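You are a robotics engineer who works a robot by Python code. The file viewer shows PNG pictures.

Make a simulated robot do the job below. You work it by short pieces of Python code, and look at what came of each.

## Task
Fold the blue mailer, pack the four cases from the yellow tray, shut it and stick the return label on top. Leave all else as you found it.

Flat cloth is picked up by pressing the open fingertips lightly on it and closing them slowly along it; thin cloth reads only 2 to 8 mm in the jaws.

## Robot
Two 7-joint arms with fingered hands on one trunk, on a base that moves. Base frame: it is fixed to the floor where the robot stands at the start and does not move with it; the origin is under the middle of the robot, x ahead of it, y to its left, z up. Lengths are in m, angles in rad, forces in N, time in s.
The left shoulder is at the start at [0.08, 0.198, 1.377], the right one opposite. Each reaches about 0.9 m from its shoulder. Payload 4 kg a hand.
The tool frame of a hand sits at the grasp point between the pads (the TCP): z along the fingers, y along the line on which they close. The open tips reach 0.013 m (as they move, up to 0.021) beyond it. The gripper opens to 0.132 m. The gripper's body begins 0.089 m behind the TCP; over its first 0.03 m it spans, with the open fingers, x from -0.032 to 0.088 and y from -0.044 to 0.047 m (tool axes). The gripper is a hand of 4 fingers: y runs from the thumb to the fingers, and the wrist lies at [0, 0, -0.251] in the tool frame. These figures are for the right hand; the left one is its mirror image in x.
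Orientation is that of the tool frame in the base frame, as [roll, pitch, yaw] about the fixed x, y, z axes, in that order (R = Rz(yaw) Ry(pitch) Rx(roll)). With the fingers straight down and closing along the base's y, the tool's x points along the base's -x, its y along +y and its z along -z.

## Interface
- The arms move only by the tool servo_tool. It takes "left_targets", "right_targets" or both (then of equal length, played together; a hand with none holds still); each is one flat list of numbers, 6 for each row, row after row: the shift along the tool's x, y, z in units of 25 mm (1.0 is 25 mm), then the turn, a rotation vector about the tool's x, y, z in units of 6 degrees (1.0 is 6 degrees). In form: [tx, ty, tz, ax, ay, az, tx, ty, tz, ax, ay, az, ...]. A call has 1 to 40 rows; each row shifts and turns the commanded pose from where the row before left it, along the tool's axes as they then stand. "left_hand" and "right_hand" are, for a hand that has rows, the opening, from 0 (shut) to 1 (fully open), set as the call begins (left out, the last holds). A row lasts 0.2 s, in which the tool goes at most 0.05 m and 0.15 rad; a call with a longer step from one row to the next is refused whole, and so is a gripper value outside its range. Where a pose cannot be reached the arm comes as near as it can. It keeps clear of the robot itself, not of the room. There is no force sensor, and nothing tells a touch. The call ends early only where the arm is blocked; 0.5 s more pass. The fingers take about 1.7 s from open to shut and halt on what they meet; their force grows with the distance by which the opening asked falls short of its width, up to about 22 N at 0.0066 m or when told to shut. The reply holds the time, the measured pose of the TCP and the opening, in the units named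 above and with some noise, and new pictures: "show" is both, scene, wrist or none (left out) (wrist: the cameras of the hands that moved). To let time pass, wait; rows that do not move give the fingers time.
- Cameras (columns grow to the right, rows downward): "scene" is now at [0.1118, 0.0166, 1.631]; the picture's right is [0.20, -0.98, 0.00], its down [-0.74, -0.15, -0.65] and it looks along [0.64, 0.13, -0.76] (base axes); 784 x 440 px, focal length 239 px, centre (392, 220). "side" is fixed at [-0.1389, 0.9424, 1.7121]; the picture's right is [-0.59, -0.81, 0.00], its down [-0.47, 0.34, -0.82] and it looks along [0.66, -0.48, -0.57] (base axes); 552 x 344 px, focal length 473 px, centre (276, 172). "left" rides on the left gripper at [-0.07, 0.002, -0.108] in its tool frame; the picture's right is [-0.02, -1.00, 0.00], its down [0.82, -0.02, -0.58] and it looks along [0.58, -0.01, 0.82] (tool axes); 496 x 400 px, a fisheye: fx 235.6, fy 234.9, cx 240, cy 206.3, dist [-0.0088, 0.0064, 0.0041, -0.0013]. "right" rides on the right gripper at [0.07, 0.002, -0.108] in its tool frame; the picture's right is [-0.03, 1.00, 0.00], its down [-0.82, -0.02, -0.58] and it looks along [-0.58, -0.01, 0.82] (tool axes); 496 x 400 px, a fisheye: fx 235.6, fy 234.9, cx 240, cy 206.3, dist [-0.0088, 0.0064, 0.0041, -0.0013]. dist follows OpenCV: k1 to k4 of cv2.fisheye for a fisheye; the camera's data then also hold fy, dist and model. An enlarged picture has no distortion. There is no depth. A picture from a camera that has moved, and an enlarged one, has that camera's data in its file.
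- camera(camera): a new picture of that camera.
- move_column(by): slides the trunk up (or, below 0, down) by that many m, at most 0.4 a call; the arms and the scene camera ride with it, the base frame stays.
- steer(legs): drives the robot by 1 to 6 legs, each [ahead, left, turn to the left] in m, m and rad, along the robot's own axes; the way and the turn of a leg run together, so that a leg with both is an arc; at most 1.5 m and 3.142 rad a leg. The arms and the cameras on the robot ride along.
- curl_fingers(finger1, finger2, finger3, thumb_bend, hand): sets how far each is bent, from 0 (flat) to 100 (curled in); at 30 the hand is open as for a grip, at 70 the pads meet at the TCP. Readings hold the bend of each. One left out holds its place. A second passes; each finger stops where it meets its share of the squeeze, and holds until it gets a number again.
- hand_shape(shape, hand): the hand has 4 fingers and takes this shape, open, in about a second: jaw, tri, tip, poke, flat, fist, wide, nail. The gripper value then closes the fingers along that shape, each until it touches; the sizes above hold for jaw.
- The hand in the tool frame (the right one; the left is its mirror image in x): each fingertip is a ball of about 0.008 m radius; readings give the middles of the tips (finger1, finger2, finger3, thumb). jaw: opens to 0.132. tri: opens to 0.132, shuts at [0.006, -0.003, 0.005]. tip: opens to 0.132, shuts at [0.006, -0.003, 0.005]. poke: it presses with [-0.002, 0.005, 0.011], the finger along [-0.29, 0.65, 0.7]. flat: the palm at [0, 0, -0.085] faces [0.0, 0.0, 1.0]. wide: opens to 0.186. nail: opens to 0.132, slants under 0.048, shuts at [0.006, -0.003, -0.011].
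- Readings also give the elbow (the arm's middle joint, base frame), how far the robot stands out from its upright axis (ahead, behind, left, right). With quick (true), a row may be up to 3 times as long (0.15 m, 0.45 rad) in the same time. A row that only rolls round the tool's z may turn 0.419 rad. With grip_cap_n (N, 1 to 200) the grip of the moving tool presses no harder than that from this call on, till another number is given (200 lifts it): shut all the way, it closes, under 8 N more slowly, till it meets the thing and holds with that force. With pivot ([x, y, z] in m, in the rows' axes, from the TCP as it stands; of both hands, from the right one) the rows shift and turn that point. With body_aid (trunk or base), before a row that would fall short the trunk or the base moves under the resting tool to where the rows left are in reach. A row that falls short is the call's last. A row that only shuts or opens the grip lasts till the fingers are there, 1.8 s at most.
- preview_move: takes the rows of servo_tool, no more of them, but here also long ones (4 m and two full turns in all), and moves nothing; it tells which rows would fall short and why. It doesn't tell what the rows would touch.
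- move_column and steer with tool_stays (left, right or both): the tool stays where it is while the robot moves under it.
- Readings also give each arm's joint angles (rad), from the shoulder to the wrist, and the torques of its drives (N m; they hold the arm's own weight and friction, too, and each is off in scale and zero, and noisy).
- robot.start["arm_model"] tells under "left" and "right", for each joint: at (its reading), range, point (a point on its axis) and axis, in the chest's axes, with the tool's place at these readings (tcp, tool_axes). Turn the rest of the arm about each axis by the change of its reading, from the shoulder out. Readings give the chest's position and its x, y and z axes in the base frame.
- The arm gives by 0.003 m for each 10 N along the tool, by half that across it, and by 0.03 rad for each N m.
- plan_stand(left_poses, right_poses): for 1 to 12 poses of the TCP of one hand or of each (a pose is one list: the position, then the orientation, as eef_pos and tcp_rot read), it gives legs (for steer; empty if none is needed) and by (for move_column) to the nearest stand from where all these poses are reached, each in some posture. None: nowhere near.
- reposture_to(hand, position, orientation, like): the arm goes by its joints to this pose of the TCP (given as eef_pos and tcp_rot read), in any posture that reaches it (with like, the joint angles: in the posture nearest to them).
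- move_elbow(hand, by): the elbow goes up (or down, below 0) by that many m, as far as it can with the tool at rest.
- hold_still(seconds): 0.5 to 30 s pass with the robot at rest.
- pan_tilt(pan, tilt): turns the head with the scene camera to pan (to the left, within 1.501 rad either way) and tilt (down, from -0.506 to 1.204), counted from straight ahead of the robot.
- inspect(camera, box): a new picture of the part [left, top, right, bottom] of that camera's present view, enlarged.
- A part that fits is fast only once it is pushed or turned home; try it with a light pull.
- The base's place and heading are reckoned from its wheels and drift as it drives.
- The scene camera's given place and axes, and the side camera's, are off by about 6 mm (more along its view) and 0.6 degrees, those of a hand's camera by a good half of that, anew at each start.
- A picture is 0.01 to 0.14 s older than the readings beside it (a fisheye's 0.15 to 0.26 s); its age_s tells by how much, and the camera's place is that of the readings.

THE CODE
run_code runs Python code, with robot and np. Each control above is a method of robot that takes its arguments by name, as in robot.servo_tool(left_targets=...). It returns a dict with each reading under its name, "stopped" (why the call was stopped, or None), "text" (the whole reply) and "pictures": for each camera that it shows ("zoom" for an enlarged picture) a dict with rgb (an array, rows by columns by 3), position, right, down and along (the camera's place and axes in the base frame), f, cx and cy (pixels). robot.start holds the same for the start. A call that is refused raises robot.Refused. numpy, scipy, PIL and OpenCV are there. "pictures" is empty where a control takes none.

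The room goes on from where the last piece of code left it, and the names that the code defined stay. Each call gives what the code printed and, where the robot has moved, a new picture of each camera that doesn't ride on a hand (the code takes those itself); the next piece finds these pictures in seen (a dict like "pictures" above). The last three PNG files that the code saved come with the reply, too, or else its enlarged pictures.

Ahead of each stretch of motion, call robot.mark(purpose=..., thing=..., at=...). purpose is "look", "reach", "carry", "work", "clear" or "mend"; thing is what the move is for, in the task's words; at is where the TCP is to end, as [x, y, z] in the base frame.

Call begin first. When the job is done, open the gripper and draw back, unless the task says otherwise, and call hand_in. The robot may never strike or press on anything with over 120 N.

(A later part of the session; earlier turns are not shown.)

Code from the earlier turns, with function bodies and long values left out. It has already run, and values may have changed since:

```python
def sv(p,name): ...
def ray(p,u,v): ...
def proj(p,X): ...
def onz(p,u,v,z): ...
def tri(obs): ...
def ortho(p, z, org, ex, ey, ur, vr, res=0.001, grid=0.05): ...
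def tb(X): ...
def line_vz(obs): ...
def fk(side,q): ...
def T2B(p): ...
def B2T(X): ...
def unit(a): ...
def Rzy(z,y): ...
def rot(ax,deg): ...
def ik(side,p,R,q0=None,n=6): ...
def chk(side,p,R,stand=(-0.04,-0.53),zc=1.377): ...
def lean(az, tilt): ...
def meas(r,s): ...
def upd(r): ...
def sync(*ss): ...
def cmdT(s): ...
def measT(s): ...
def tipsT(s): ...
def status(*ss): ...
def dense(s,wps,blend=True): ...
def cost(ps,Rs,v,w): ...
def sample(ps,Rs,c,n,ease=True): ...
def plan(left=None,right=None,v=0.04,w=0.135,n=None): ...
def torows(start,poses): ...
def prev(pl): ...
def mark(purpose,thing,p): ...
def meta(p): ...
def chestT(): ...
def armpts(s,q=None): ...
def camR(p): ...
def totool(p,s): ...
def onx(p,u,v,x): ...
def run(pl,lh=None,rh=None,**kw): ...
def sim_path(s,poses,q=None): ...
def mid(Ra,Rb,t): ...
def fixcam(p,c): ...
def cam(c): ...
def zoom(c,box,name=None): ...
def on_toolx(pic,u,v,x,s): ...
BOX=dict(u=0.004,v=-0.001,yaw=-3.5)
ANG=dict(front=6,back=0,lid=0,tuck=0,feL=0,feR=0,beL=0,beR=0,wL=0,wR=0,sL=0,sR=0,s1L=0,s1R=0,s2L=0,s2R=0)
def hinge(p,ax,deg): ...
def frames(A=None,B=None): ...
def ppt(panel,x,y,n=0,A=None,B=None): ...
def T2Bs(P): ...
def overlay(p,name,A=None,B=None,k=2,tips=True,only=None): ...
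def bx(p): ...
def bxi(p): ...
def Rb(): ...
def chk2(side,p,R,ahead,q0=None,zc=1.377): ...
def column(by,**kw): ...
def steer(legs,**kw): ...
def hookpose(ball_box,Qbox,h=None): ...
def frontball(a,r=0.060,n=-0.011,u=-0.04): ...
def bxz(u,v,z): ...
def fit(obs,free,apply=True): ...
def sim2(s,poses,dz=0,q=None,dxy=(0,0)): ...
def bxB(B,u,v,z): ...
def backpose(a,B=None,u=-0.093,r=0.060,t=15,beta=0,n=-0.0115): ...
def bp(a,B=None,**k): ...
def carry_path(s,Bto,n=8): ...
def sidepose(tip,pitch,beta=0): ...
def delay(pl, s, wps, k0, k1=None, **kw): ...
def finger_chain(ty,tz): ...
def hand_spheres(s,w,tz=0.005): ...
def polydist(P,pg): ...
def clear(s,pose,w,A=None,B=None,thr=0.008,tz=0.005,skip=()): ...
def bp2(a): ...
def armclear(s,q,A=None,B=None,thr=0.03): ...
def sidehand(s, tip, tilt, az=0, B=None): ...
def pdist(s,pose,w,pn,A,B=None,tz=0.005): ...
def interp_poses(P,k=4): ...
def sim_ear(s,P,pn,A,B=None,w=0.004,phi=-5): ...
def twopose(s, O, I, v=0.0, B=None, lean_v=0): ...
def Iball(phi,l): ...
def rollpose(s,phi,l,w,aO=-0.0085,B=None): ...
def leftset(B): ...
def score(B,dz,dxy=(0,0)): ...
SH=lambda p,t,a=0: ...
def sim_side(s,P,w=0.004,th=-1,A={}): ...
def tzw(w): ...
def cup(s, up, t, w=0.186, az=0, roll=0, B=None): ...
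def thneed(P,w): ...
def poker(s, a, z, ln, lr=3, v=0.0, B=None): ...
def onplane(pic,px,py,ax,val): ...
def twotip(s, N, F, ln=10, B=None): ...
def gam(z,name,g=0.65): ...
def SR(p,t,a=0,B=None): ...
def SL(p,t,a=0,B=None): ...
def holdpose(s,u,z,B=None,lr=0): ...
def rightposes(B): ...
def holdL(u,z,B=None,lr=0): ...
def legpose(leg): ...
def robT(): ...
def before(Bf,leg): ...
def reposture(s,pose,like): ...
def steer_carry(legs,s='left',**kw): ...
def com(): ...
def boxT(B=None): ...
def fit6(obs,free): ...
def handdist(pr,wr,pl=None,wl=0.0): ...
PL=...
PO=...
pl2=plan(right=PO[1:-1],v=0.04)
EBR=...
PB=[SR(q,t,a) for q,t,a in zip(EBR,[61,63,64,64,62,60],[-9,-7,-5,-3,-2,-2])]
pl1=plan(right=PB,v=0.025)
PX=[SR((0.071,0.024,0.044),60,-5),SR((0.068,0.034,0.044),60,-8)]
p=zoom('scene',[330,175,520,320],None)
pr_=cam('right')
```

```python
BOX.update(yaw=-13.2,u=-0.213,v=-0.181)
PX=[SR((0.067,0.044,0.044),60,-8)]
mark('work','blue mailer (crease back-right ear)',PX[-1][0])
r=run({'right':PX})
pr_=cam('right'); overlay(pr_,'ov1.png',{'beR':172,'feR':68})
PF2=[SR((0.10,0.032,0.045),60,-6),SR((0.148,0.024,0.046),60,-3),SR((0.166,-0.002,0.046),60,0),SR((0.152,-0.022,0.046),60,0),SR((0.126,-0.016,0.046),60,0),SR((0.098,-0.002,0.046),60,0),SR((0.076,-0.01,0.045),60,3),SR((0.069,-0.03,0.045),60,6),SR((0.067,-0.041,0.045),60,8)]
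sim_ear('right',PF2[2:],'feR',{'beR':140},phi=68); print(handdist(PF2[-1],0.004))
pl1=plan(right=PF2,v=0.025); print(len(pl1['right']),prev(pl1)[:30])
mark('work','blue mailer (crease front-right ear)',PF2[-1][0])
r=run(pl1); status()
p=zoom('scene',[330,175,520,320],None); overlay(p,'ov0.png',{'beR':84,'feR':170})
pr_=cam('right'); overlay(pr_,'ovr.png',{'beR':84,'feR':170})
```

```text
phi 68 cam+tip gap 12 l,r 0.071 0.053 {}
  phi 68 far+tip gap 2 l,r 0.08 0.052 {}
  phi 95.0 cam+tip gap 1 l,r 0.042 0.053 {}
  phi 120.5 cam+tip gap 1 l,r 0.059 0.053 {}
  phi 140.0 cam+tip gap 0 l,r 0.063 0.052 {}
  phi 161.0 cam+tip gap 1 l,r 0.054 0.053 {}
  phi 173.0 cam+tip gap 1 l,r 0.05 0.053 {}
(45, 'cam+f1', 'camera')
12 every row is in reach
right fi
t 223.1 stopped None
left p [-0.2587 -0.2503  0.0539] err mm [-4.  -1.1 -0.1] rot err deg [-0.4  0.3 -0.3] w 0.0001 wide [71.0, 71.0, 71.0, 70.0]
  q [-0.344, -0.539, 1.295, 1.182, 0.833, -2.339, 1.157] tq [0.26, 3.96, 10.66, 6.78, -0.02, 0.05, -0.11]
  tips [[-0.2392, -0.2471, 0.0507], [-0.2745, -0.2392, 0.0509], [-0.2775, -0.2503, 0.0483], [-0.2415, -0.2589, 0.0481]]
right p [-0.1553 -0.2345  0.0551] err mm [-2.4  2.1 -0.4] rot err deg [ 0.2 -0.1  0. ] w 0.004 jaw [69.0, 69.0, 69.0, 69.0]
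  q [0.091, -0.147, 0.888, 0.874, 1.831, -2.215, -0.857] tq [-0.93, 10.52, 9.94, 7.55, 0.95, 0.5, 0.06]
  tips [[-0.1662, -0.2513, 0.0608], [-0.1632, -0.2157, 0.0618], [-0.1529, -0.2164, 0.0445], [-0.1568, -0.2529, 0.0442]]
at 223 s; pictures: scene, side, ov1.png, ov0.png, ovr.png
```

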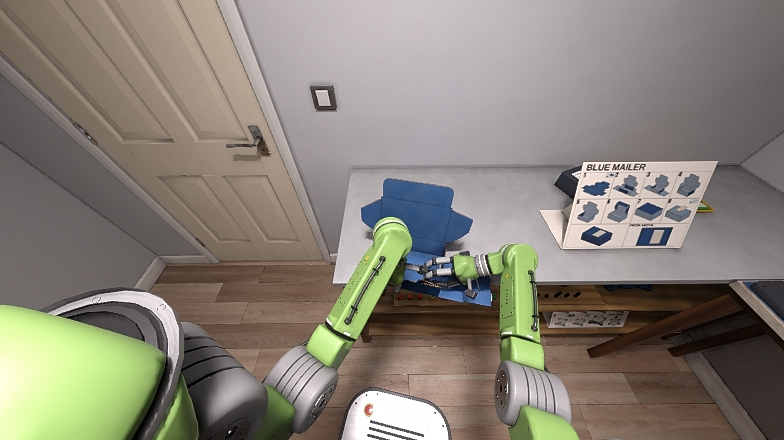

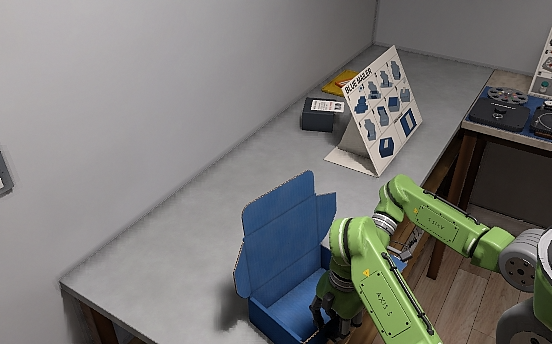

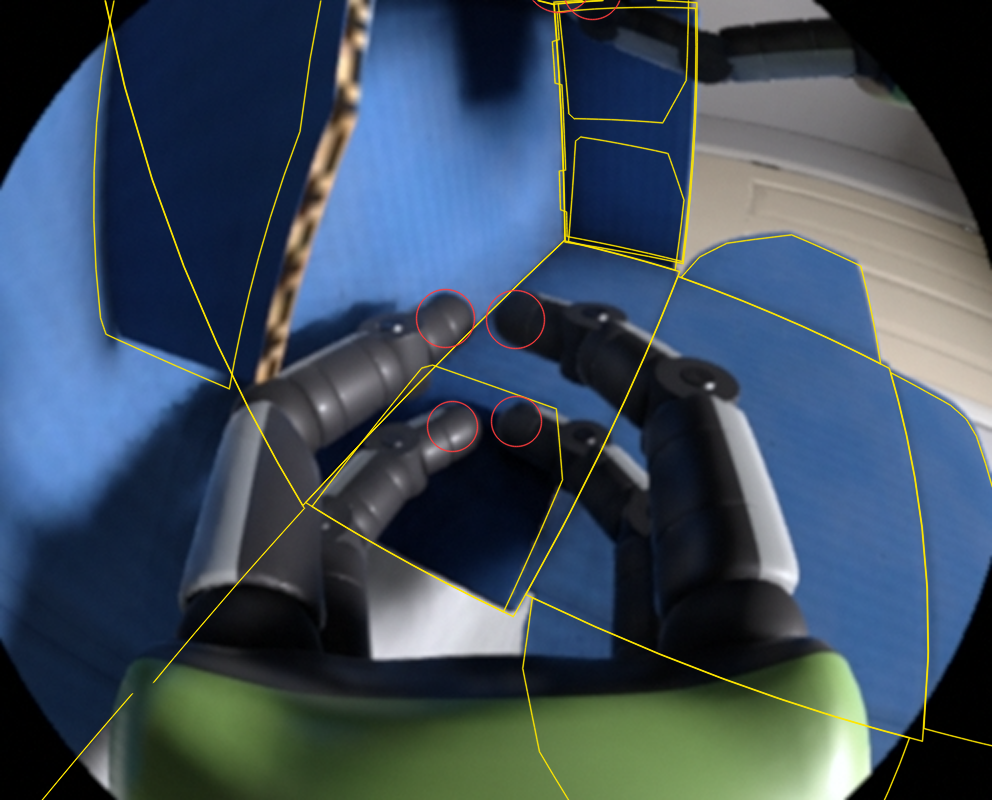

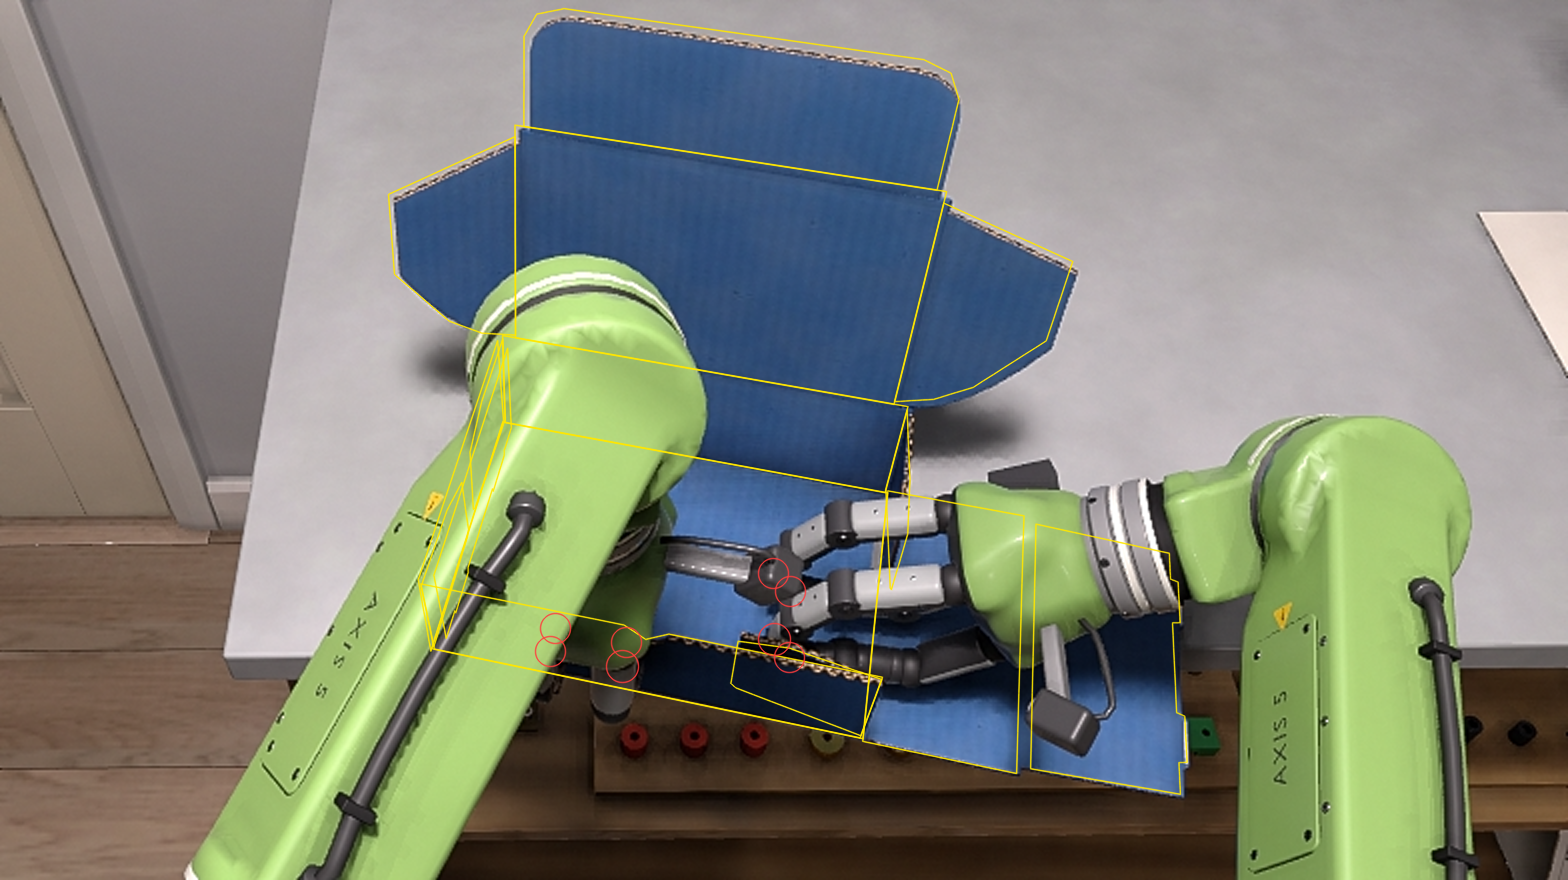

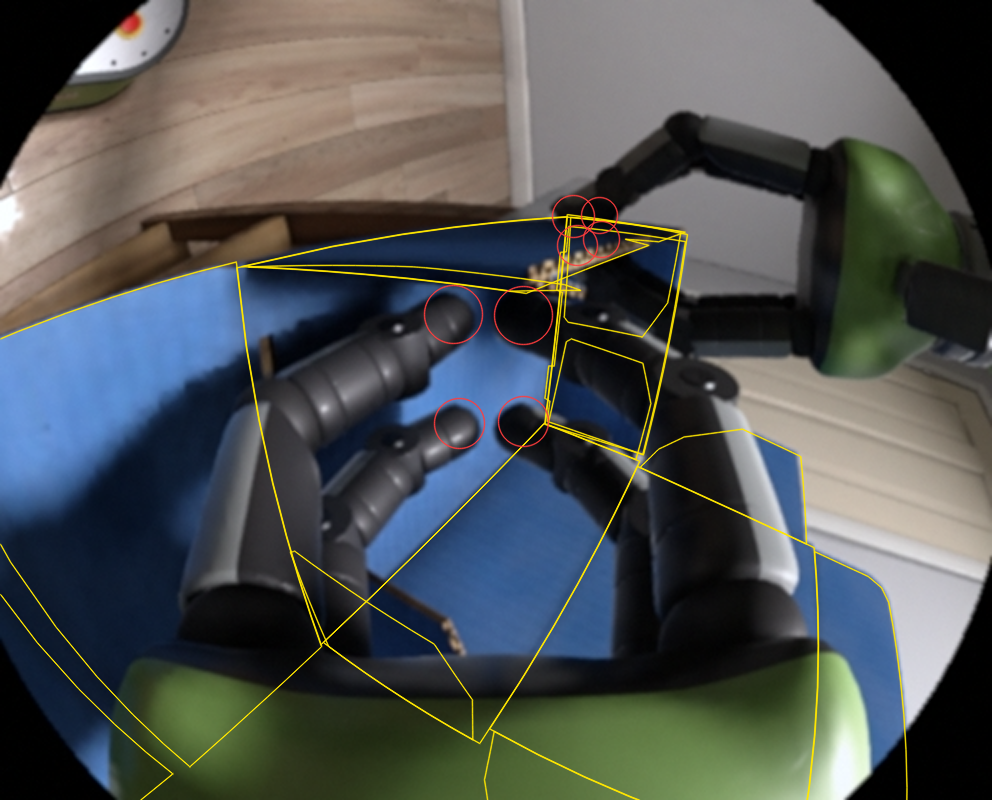

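```python
ANG.update(feR=84,beR=82,back=86,lid=-3)
PO=[SR((0.10,-0.033,0.046),60,4),SR((0.145,-0.033,0.05),61,0),SR((0.23,-0.036,0.062),66,-5),SR((0.298,-0.04,0.04),72,-10),SR((0.312,-0.04,-0.005),75,-12),SR((0.30,-0.04,-0.034),76,-12)]
for ps in interp_poses(PO,3): print(bxi(ps[0]).round(3),clear('right',ps,0.004,thr=0.012))
PU=[PO[-1],SR((0.268,-0.04,-0.034),76,-12),SR((0.232,-0.04,-0.004),76,-10),SR((0.186,-0.036,0.028),75,-6),SR((0.152,-0.03,0.048),74,-2),SR((0.1305,-0.025,0.056),74,0)]
sim_side('right',PU,th=0)
def rollR(phi,l,w,v=-0.025,aO=-0.0085):
    I=Iball(phi,l); d=w+0.016; da=I[0]-aO; dz=np.sqrt(max(d*d-da*da,0)); return twopose('right',(aO,I[1]-dz),I,v=v)[0]
RP=[(20,.057,.075),(60,.055,.075),(95,.052,.075),(120,.054,.06),(135,.054,.05),(150,.054,.037),(165,.052,.024),(180,.05,.01)]
for a,l,w in RP:
    P=rollR(a,l,w); print(a,bxi(P[0]).round(3),np.degrees(np.arccos(-P[1][2,2])).round(),handdist(P,w),clear('right',P,w,{'sR':90,'s1R':a/2,'s2R':a/2},thr=0.01,skip=('sR','s2R','feR','beR')))
print(sim2('right',PO+PU+[rollR(*x) for x in RP]).round(2))
print(prev(plan(right=PO+PU[1:],v=0.04))[:200])
```

```text
[ 0.104 -0.033  0.048] {'feR': ('cam-f2', -8)}
[ 0.119 -0.033  0.05 ] {'feR': ('far-tip', -8)}
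[ 0.134 -0.033  0.051] {'feR': ('far+tip', -6)}
[ 0.149 -0.033  0.052] {'feR': ('far+tip', 10)}
[ 0.178 -0.034  0.056] {}
[ 0.206 -0.035  0.06 ] {}
[ 0.235 -0.036  0.064] {}
[ 0.257 -0.038  0.057] {}
[ 0.28  -0.039  0.049] {}
[ 0.303 -0.041  0.042] {}
[ 0.307 -0.041  0.026] {}
[ 0.312 -0.041  0.011] {}
[ 0.317 -0.041 -0.004] {}
[ 0.313 -0.041 -0.013] {}
[ 0.309 -0.041 -0.023] {}
[ 0.305 -0.041 -0.033] {}
[ 0.305 -0.041 -0.033] th 0 s2 cam+f2 gap 20 x 0.182 {}
[ 0.294 -0.041 -0.033] th 0 s2 cam+f2 gap 11 x 0.175 {}
[ 0.283 -0.041 -0.033] th 0 s2 cam+f2 gap 3 x 0.17 {}
[ 0.273 -0.041 -0.033] th 3.0 s2 cam+f1 gap 1 x 0.165 {}
[ 0.261 -0.041 -0.023] th 10.0 s2 cam+f1 gap 1 x 0.161 {}
[ 0.249 -0.041 -0.013] th 16.0 s2 cam+f1 gap 2 x 0.157 {}
[ 0.237 -0.041 -0.003] th 22.0 s2 cam+f1 gap 2 x 0.156 {}
[ 0.221 -0.039  0.008] th 28.0 s2 cam+f1 gap 2 x 0.145 {'table': ('far-tip', 11)}
[ 0.206 -0.038  0.019] th 35.0 s2 cam+f1 gap 2 x 0.136 {'table': ('far-tip', 10)}
[ 0.191 -0.037  0.029] th 44.0 s2 cam+f1 gap 2 x 0.105 {'table': ('far-f2', 10)}
[ 0.179 -0.034  0.036] th 51.0 s2 cam+f2 gap 1 x 0.092 {'table': ('far-f1', 11)}
[ 0.168 -0.032  0.043] th 59.0 s2 cam+f2 gap 0 x 0.09 {}
[ 0.157 -0.03   0.049] th 69.0 s cam+tip gap 0 x 0.066 {}
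[ 0.15  -0.028  0.052] th 76.0 s cam+tip gap 1 x 0.065 {'feR': ('far+tip', 12)}
[ 0.142 -0.027  0.055] th 82.0 s cam+tip gap 0 x 0.065 {'feR': ('far+tip', 5)}
[ 0.135 -0.025  0.057] th 88.0 s cam+tip gap 0 x 0.066 {'feR': ('far+tip', 0), 'beR': ('far+tip', 10)}
20 [ 0.119 -0.025  0.096] 77.0 (46, 'cam+tip', 'camera') {}
60 [ 0.101 -0.025  0.084] 53.0 (26, 'cam+f2', 'camera') {}
95 [ 0.095 -0.025  0.057] 43.0 (29, 'cam+f1', 'camera') {}
120 [ 0.094 -0.025  0.046] 30.0 (31, 'cam+f0', 'camera') {}
135 [ 0.097 -0.025  0.037] 25.0 (36, 'cam+f0', 'camera') {}
150 [ 0.101 -0.025  0.032] 19.0 (37, 'cam+f0', 'camera') {}
165 [ 0.107 -0.025  0.027] 19.0 (44, 'body', 'camera') {}
180 [ 0.113 -0.025  0.026] 18.0 (48, 'body', 'camera') {}
[[ 0.    0.18 -0.17  0.89  0.9   1.85 -2.25 -0.84]
 [ 0.    0.3  -0.2   0.93  0.89  1.91 -2.32 -0.81]
 [ 0.    0.53 -0.14  0.94  0.77  2.13 -2.54 -0.74]
 [ 0.    0.7   0.03  0.8   0.57  2.22 -2.62 -0.84]
 [ 0.    0.74  0.22  0.52  0.5   2.12 -2.52 -1.07]
 [ 0.    0.73  0.31  0.34  0.47  2.04 -2.42 -1.23]
 [ 0.    0.73  0.31  0.34  0.47  2.04 -2.42 -1.23]
 [ 0.    0.67  0.18  0.42  0.57  2.05 -2.36 -1.2 ]
 [ 0.    0.59  0.02  0.55  0.73  2.11 -2.38 -1.04]
 [ 0.    0.47 -0.07  0.67  0.83  2.13 -2.36 -0.93]
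 [ 0.    0.37 -0.07  0.69  0.88  2.13 -2.34 -0.87]
 [ 0.    0.31 -0.05  0.69  0.88  2.11 -2.31 -0.86]
 [ 0.    0.28 -0.11  0.76  0.93  2.19 -2.31 -0.77]
 [ 0.    0.13 -0.13  0.74  1.26  1.82 -2.32 -0.53]
 [ 0.    0.05 -0.12  0.72  1.3   1.63 -2.3  -0.52]
 [ 0.   -0.07 -0.12  0.75  1.32  1.43 -2.36 -0.41]
 [ 0.   -0.11 -0.11  0.76  1.31  1.35 -2.37 -0.4 ]
 [ 0.   -0.16 -0.1   0.77  1.3   1.26 -2.41 -0.35]
 [ 0.   -0.14 -0.1   0.76  1.3   1.25 -2.4  -0.38]
 [ 0.   -0.14 -0.11  0.76  1.3   1.25 -2.41 -0.38]]
every row is in reach
right fingertips at the last pose, as now bent (base frame): [[0.345, 0.341, 0.928], [0.381, 0.346, 0.928], [0.382, 0.341, 0.909], [0.346, 0.336, 0.909]]
at 223 s; pictures: scene, side
```

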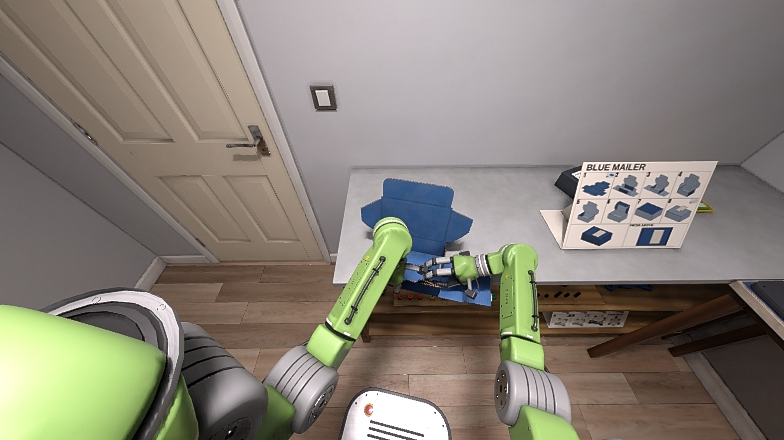

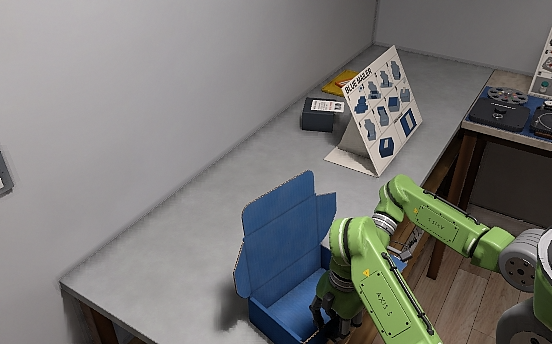

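```python
print([clear('left',measT('left'),0.0,{'sR':90,'s1R':a/2,'s2R':a/2},thr=0.03).get('s2R') for a in(10,25,40,55,70,90)])
pl1=plan(right=PO,v=0.04)
mark('reach','blue mailer (right side wall)',PO[-1][0])
r=run(pl1)
pr_=cam('right'); overlay(pr_,'ov1.png')
p=zoom('scene',[390,215,520,315],None); overlay(p,'ov0.png')
pl_=cam('left'); overlay(pl_,'ovl.png')
status()
```

```text
[None, ('camera', 25), ('camera', 12), ('camera', 13), ('camera', 28), None]
t 225.5 stopped None
left p [-0.2581 -0.2501  0.0538] err mm [-3.4 -0.9 -0.2] rot err deg [-0.4  0.3 -0.2] w 0.0001 wide [71.0, 71.0, 71.0, 70.0]
  q [-0.342, -0.541, 1.295, 1.183, 0.831, -2.337, 1.159] tq [-0.19, 3.18, 10.49, 6.68, 0.0, -0.08, -0.1]
  tips [[-0.2386, -0.2468, 0.0506], [-0.2739, -0.2391, 0.0508], [-0.277, -0.2506, 0.0483], [-0.2419, -0.2595, 0.0483]]
right p [ 0.0719 -0.2886 -0.0278] err mm [-2.4  1.9 -3. ] rot err deg [0.3 0.5 0.2] w 0.004 jaw [69.0, 69.0, 69.0, 69.0]
  q [0.717, 0.326, 0.346, 0.435, 2.032, -2.402, -1.257] tq [-0.7, 13.08, 9.2, 6.63, 0.7, 0.44, 0.03]
  tips [[0.0578, -0.3016, -0.0196], [0.0729, -0.2692, -0.0187], [0.0775, -0.2711, -0.0382], [0.0621, -0.3039, -0.0398]]
at 225 s; pictures: scene, side, ov1.png, ov0.png, ovl.png
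```

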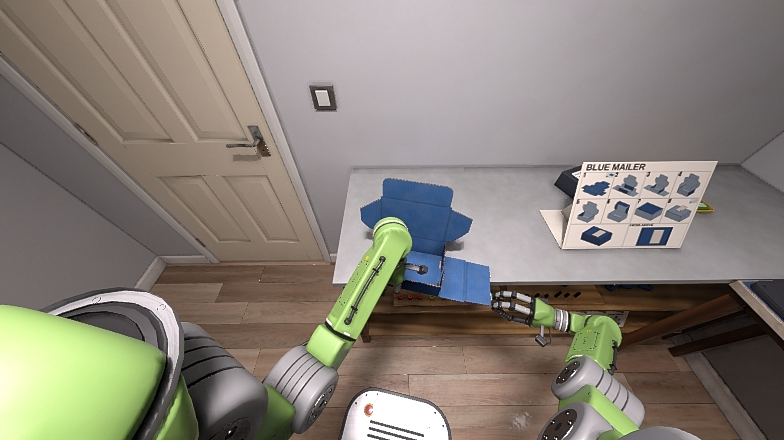

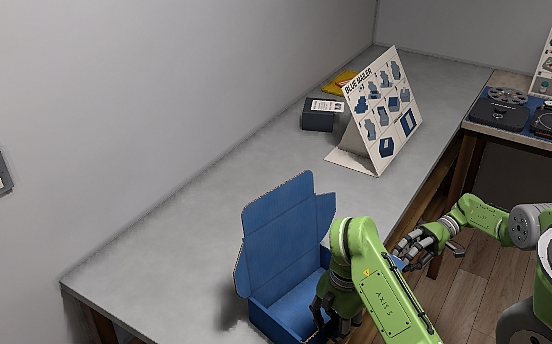

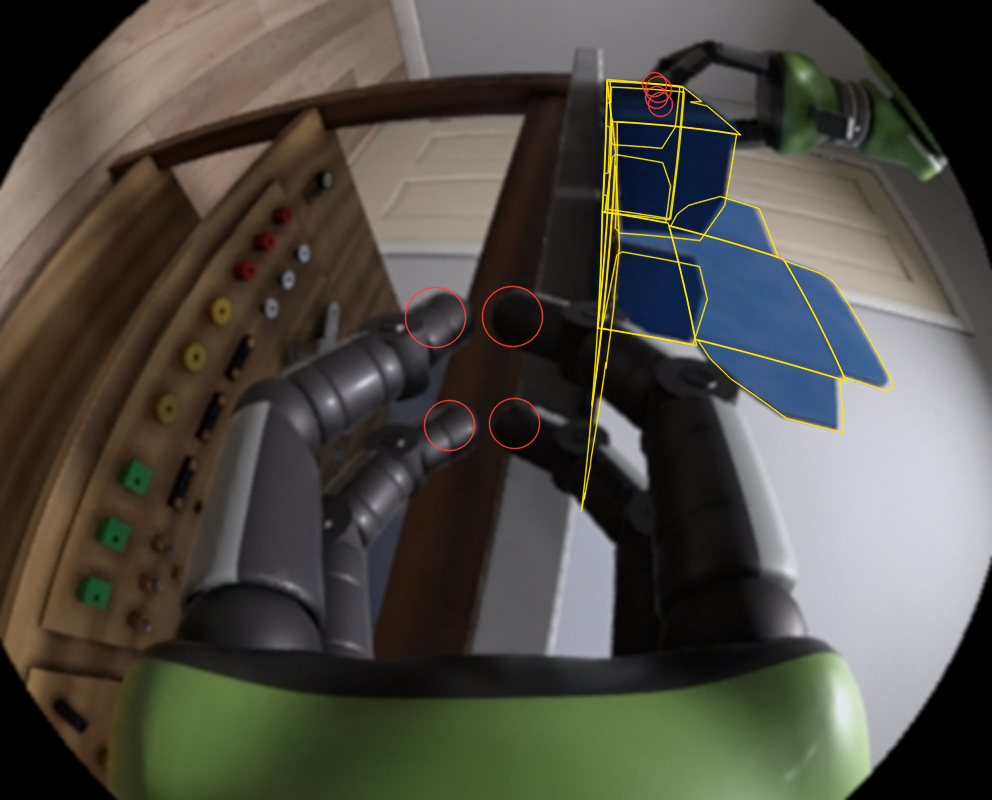

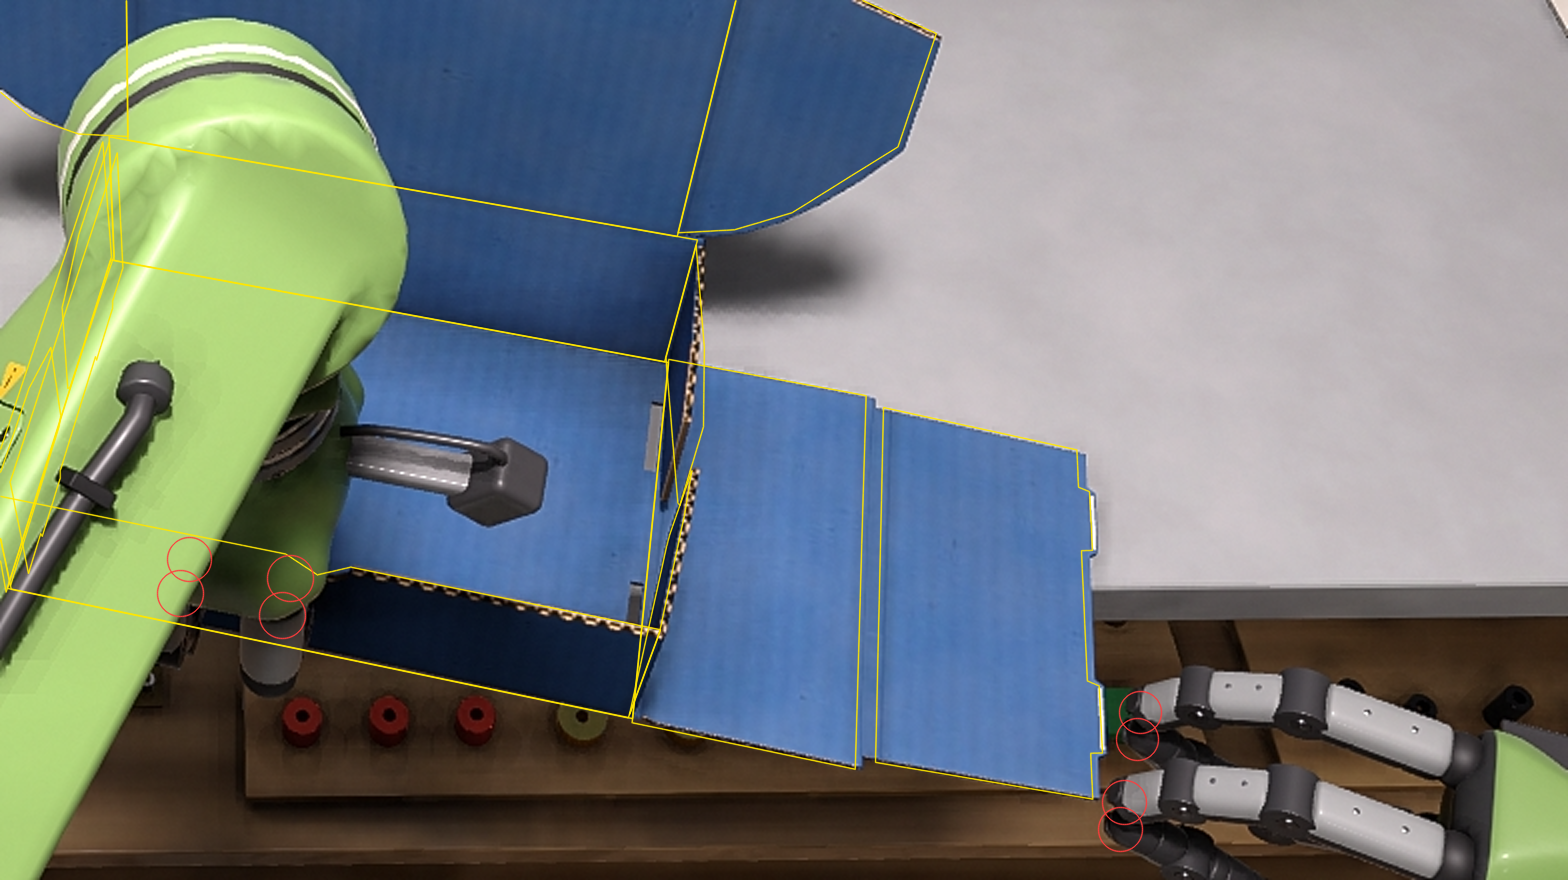

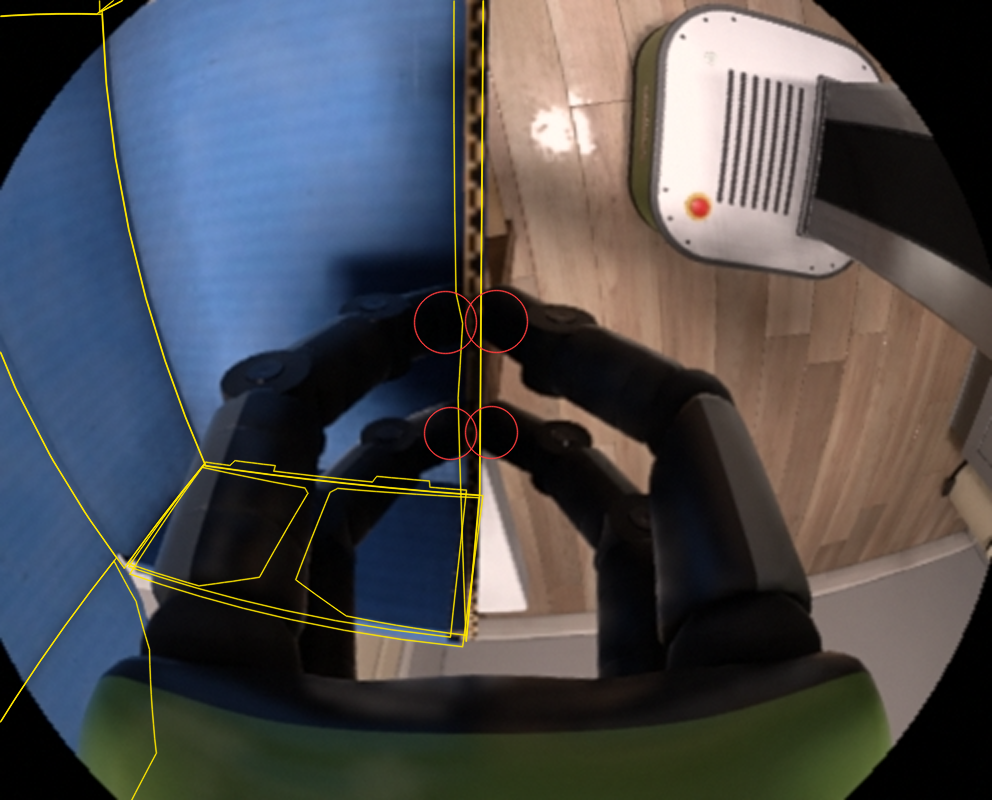

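```python
ANG.update(feR=84,beR=87)
PU=[SR((0.272,-0.04,-0.036),76,-12),SR((0.234,-0.04,-0.004),76,-10),SR((0.188,-0.035,0.029),75,-6),SR((0.153,-0.027,0.048),74,-2),SR((0.131,-0.02,0.056),74,0)]
pl1=plan(right=PU,v=0.02); print(len(pl1['right']),prev(pl1)[:30])
mark('work','blue mailer (raise right side wall)',PU[-1][0])
r=run(pl1); status()
ANG.update(sR=88,feR=88,beR=88,s1R=8,s2R=0)
p=zoom('scene',[360,190,510,305],None); overlay(p,'ov0.png')
pr_=cam('right'); overlay(pr_,'ovr.png')
pl_=cam('left'); overlay(pl_,'ovl.png')
```

```text
11 every row is in reach
right fi
t 228.1 stopped None
left p [-0.2589 -0.2499  0.0539] err mm [-4.1 -0.7 -0.1] rot err deg [-0.5  0.3  0.1] w 0.0001 wide [70.0, 71.0, 71.0, 71.0]
  q [-0.342, -0.541, 1.297, 1.183, 0.831, -2.337, 1.162] tq [-0.62, 3.2, 10.51, 6.49, 0.76, 0.12, -0.35]
  tips [[-0.2396, -0.2468, 0.0502], [-0.2747, -0.2389, 0.0509], [-0.2778, -0.2505, 0.0484], [-0.2421, -0.2585, 0.0498]]
right p [-0.0863 -0.2311  0.0638] err mm [-1.   0.3 -1.6] rot err deg [-0.1  0.2  0. ] w 0.0045 jaw [70.0, 69.0, 69.0, 69.0]
  q [0.305, -0.061, 0.778, 0.752, 2.089, -2.285, -0.916] tq [-0.65, 11.39, 10.48, 7.94, 1.23, 0.98, 0.0]
  tips [[-0.0977, -0.2468, 0.0719], [-0.0897, -0.2118, 0.0725], [-0.084, -0.213, 0.0532], [-0.0923, -0.2482, 0.0517]]
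at 228 s; pictures: scene, side, ov0.png, ovr.png, ovl.png
```

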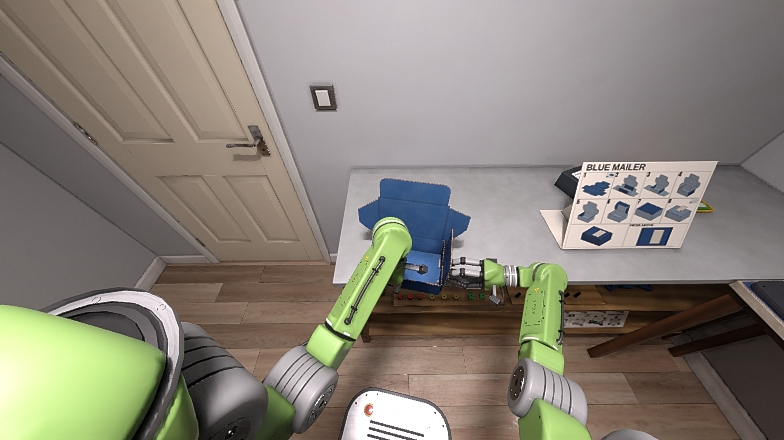

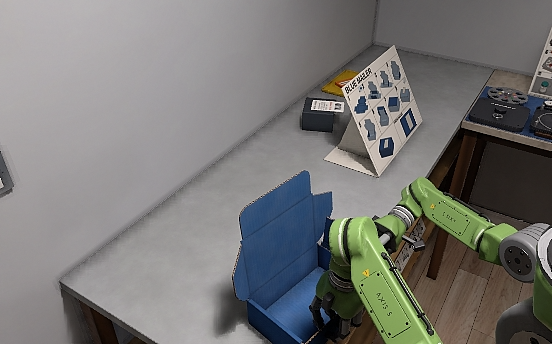

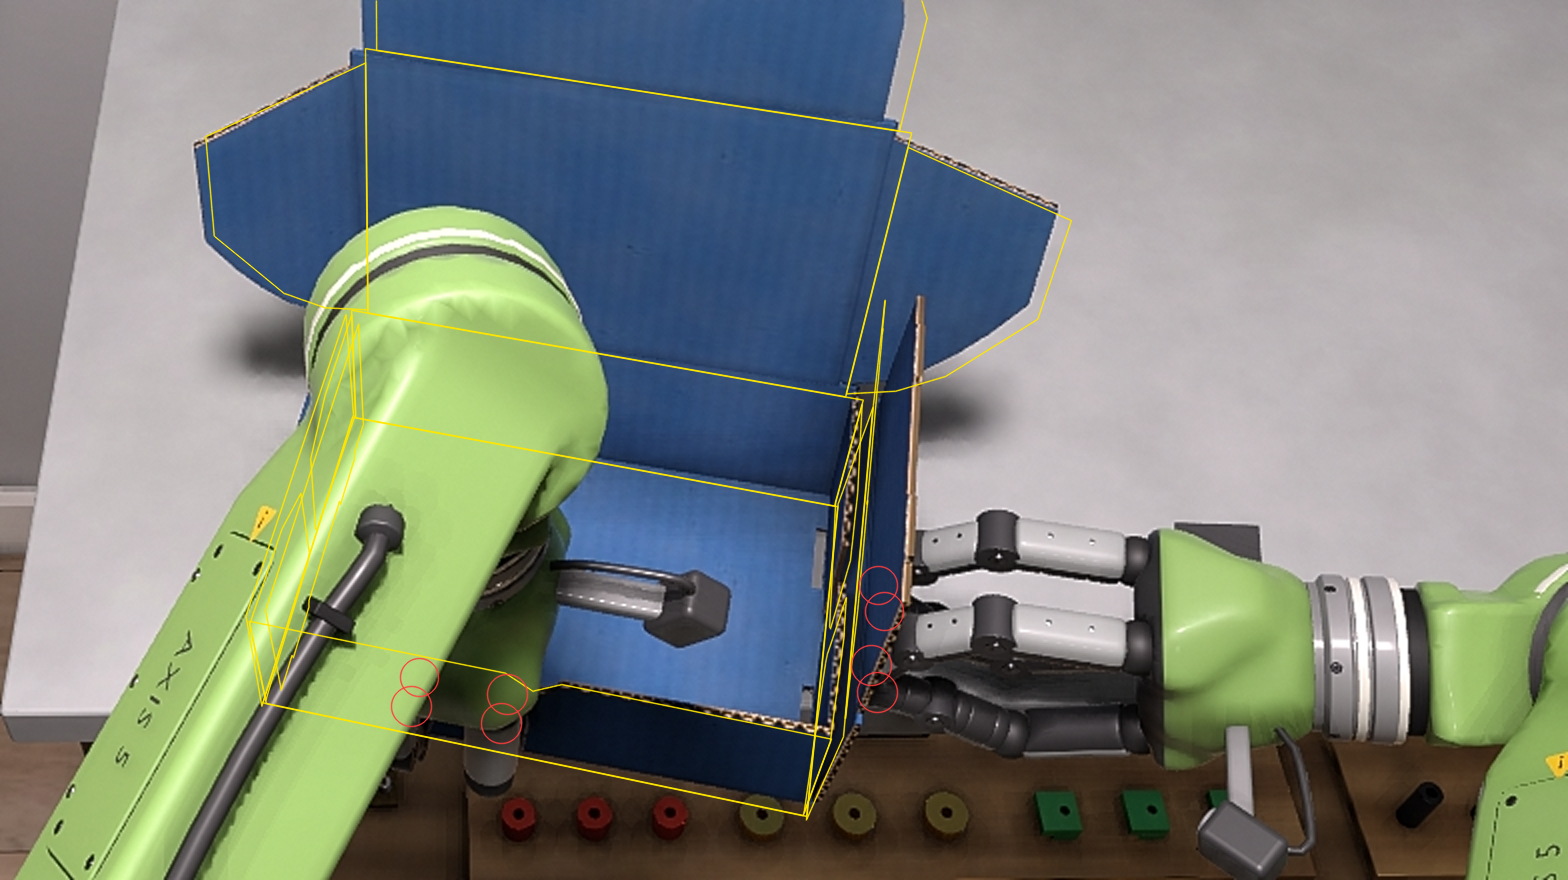

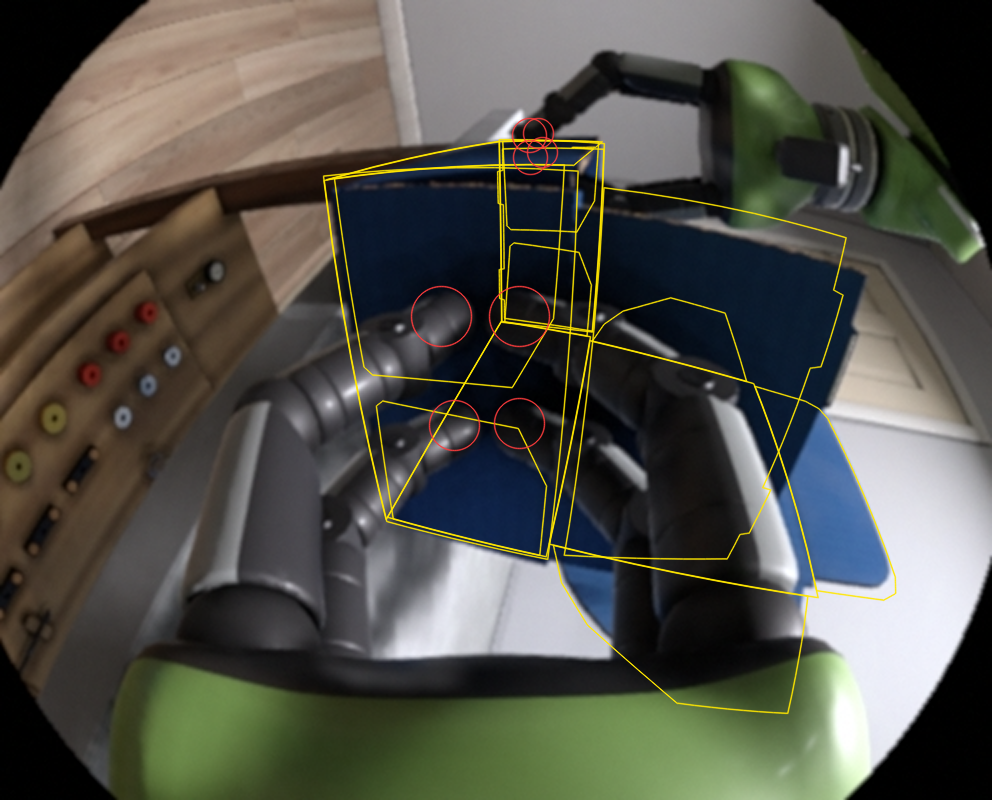

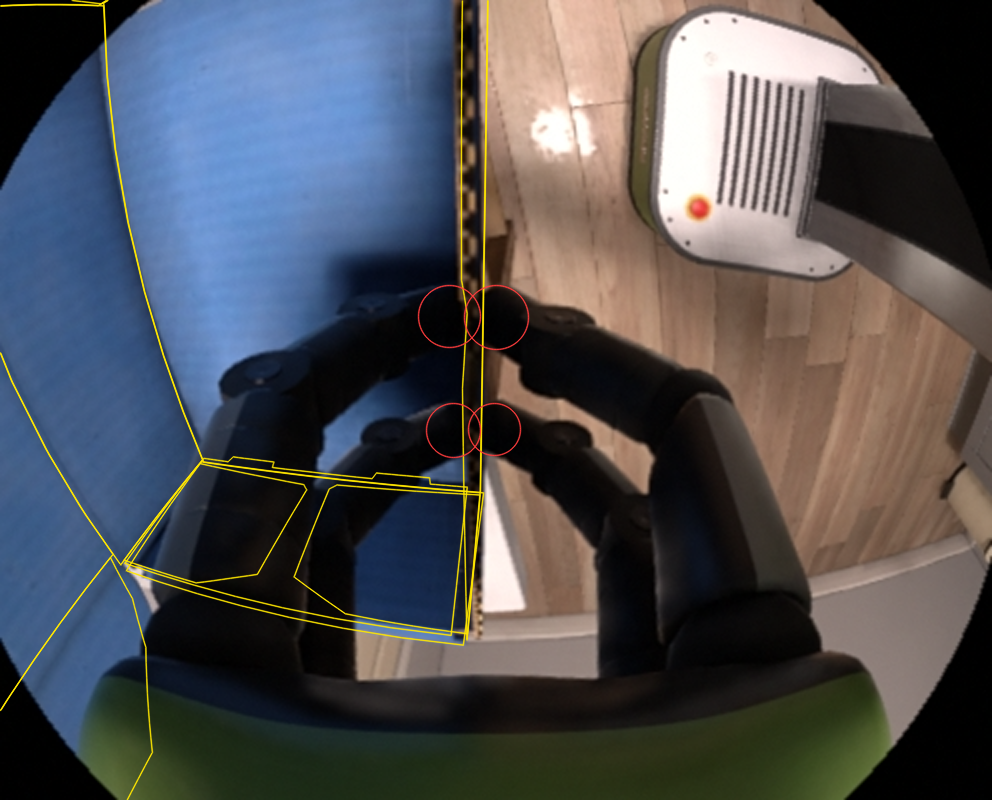

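```python
obs=[(p,921/2,296/2,'s2R',0.2713,0.0695),(p,903/2,603/2,'s2R',0.2713,-0.0695),(p,351/2,51/2,'lid',-0.1055,0.297),(p,897/2,122/2,'lid',0.1055,0.297),(p,827/2,730/2,'front',0.113,-0.1505),(p,807/2,812/2,'base',0.1145,-0.0765),(p,852/2,388/2,'back',0.113,0.151),
(pr_,335/2,186/2,'base',0.116,-0.0765),(pr_,864/2,275/2,'s2R',0.2713,-0.0695),(pr_,546/2,562/2,'sR',0.1915,0.0765)]
A6,B6=fit6(obs,['u','v','yaw','front','back','lid','sR','s1R']); BOX.update({k:float(v) for k,v in B6.items()}); ANG.update(A6)
VR=-0.02
P0=cmdT('right'); P1=rollR(4,0.058,0.075,VR)
ups=[(P0[0]+(P1[0]-P0[0])*f+Rb()[:,0]*0.002*np.sin(np.pi*f),mid(P0[1],P1[1],f)) for f in np.linspace(0,1,6)[1:]]
PR=[rollR(a,l,0.075,VR) for a,l in [(18,.058),(32,.057),(46,.056),(60,.055),(75,.054),(90,.053)]]
seq=ups+interp_poses([P1]+PR[:4],2)[1:]+PR[4:]
pl1={'right':seq}; pv=prev(pl1); print(len(seq),pv[:30],min(handdist(P,0.075) for P in seq))
mark('work','blue mailer (roll right side wall over)',seq[-1][0])
r=run(pl1,rh=0.57); status()
ANG.update(sR=91,feR=90,beR=90,s1R=70,s2R=18)
p=zoom('scene',[360,190,510,305],None); overlay(p,'ov0.png')
pr_=cam('right'); overlay(pr_,'ovr.png')
```

```text
{'u': -215.8, 'v': -178.3, 'yaw': -11.9, 'front': 86.9, 'back': 85.5, 'lid': -1.8, 'sR': 85.5, 's1R': 0.1} res [-0.7  0.   0.9  1.1 -0.2 -0.9  0.   0.8  0.1  0.  -1.5 -1.5 -0.1 -0.  -3.1  1.2  0.2 -1.1  0.3  0.1]
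15 every row is in reach
right fi (30, 'cam+f1', 'camera')
t 231.6 stopped None
left p [-0.2588 -0.2504  0.0529] err mm [-4.  -1.2 -1.1] rot err deg [-0.4  0.5  0.1] w 0.0001 wide [70.0, 71.0, 71.0, 71.0]
  q [-0.344, -0.539, 1.295, 1.18, 0.829, -2.337, 1.164] tq [-0.38, 3.92, 11.44, 7.8, 0.76, 0.3, -0.39]
  tips [[-0.2395, -0.2473, 0.0492], [-0.2753, -0.2401, 0.049], [-0.2777, -0.2509, 0.0474], [-0.2406, -0.26, 0.0478]]
right p [-0.1296 -0.2153  0.0698] err mm [-2.2  2.1 -0.5] rot err deg [0.2 0.1 0. ] w 0.0774 jaw [46.0, 47.0, 47.0, 47.0]
  q [0.035, -0.188, 0.986, 1.023, 1.56, -2.213, -0.642] tq [-1.22, 9.8, 10.06, 7.53, 0.51, 0.45, 0.0]
  tips [[-0.1704, -0.2249, 0.0984], [-0.1621, -0.1895, 0.0977], [-0.0965, -0.2037, 0.0345], [-0.1032, -0.2391, 0.033]]
at 232 s; pictures: scene, side, ov0.png, ovr.png
```

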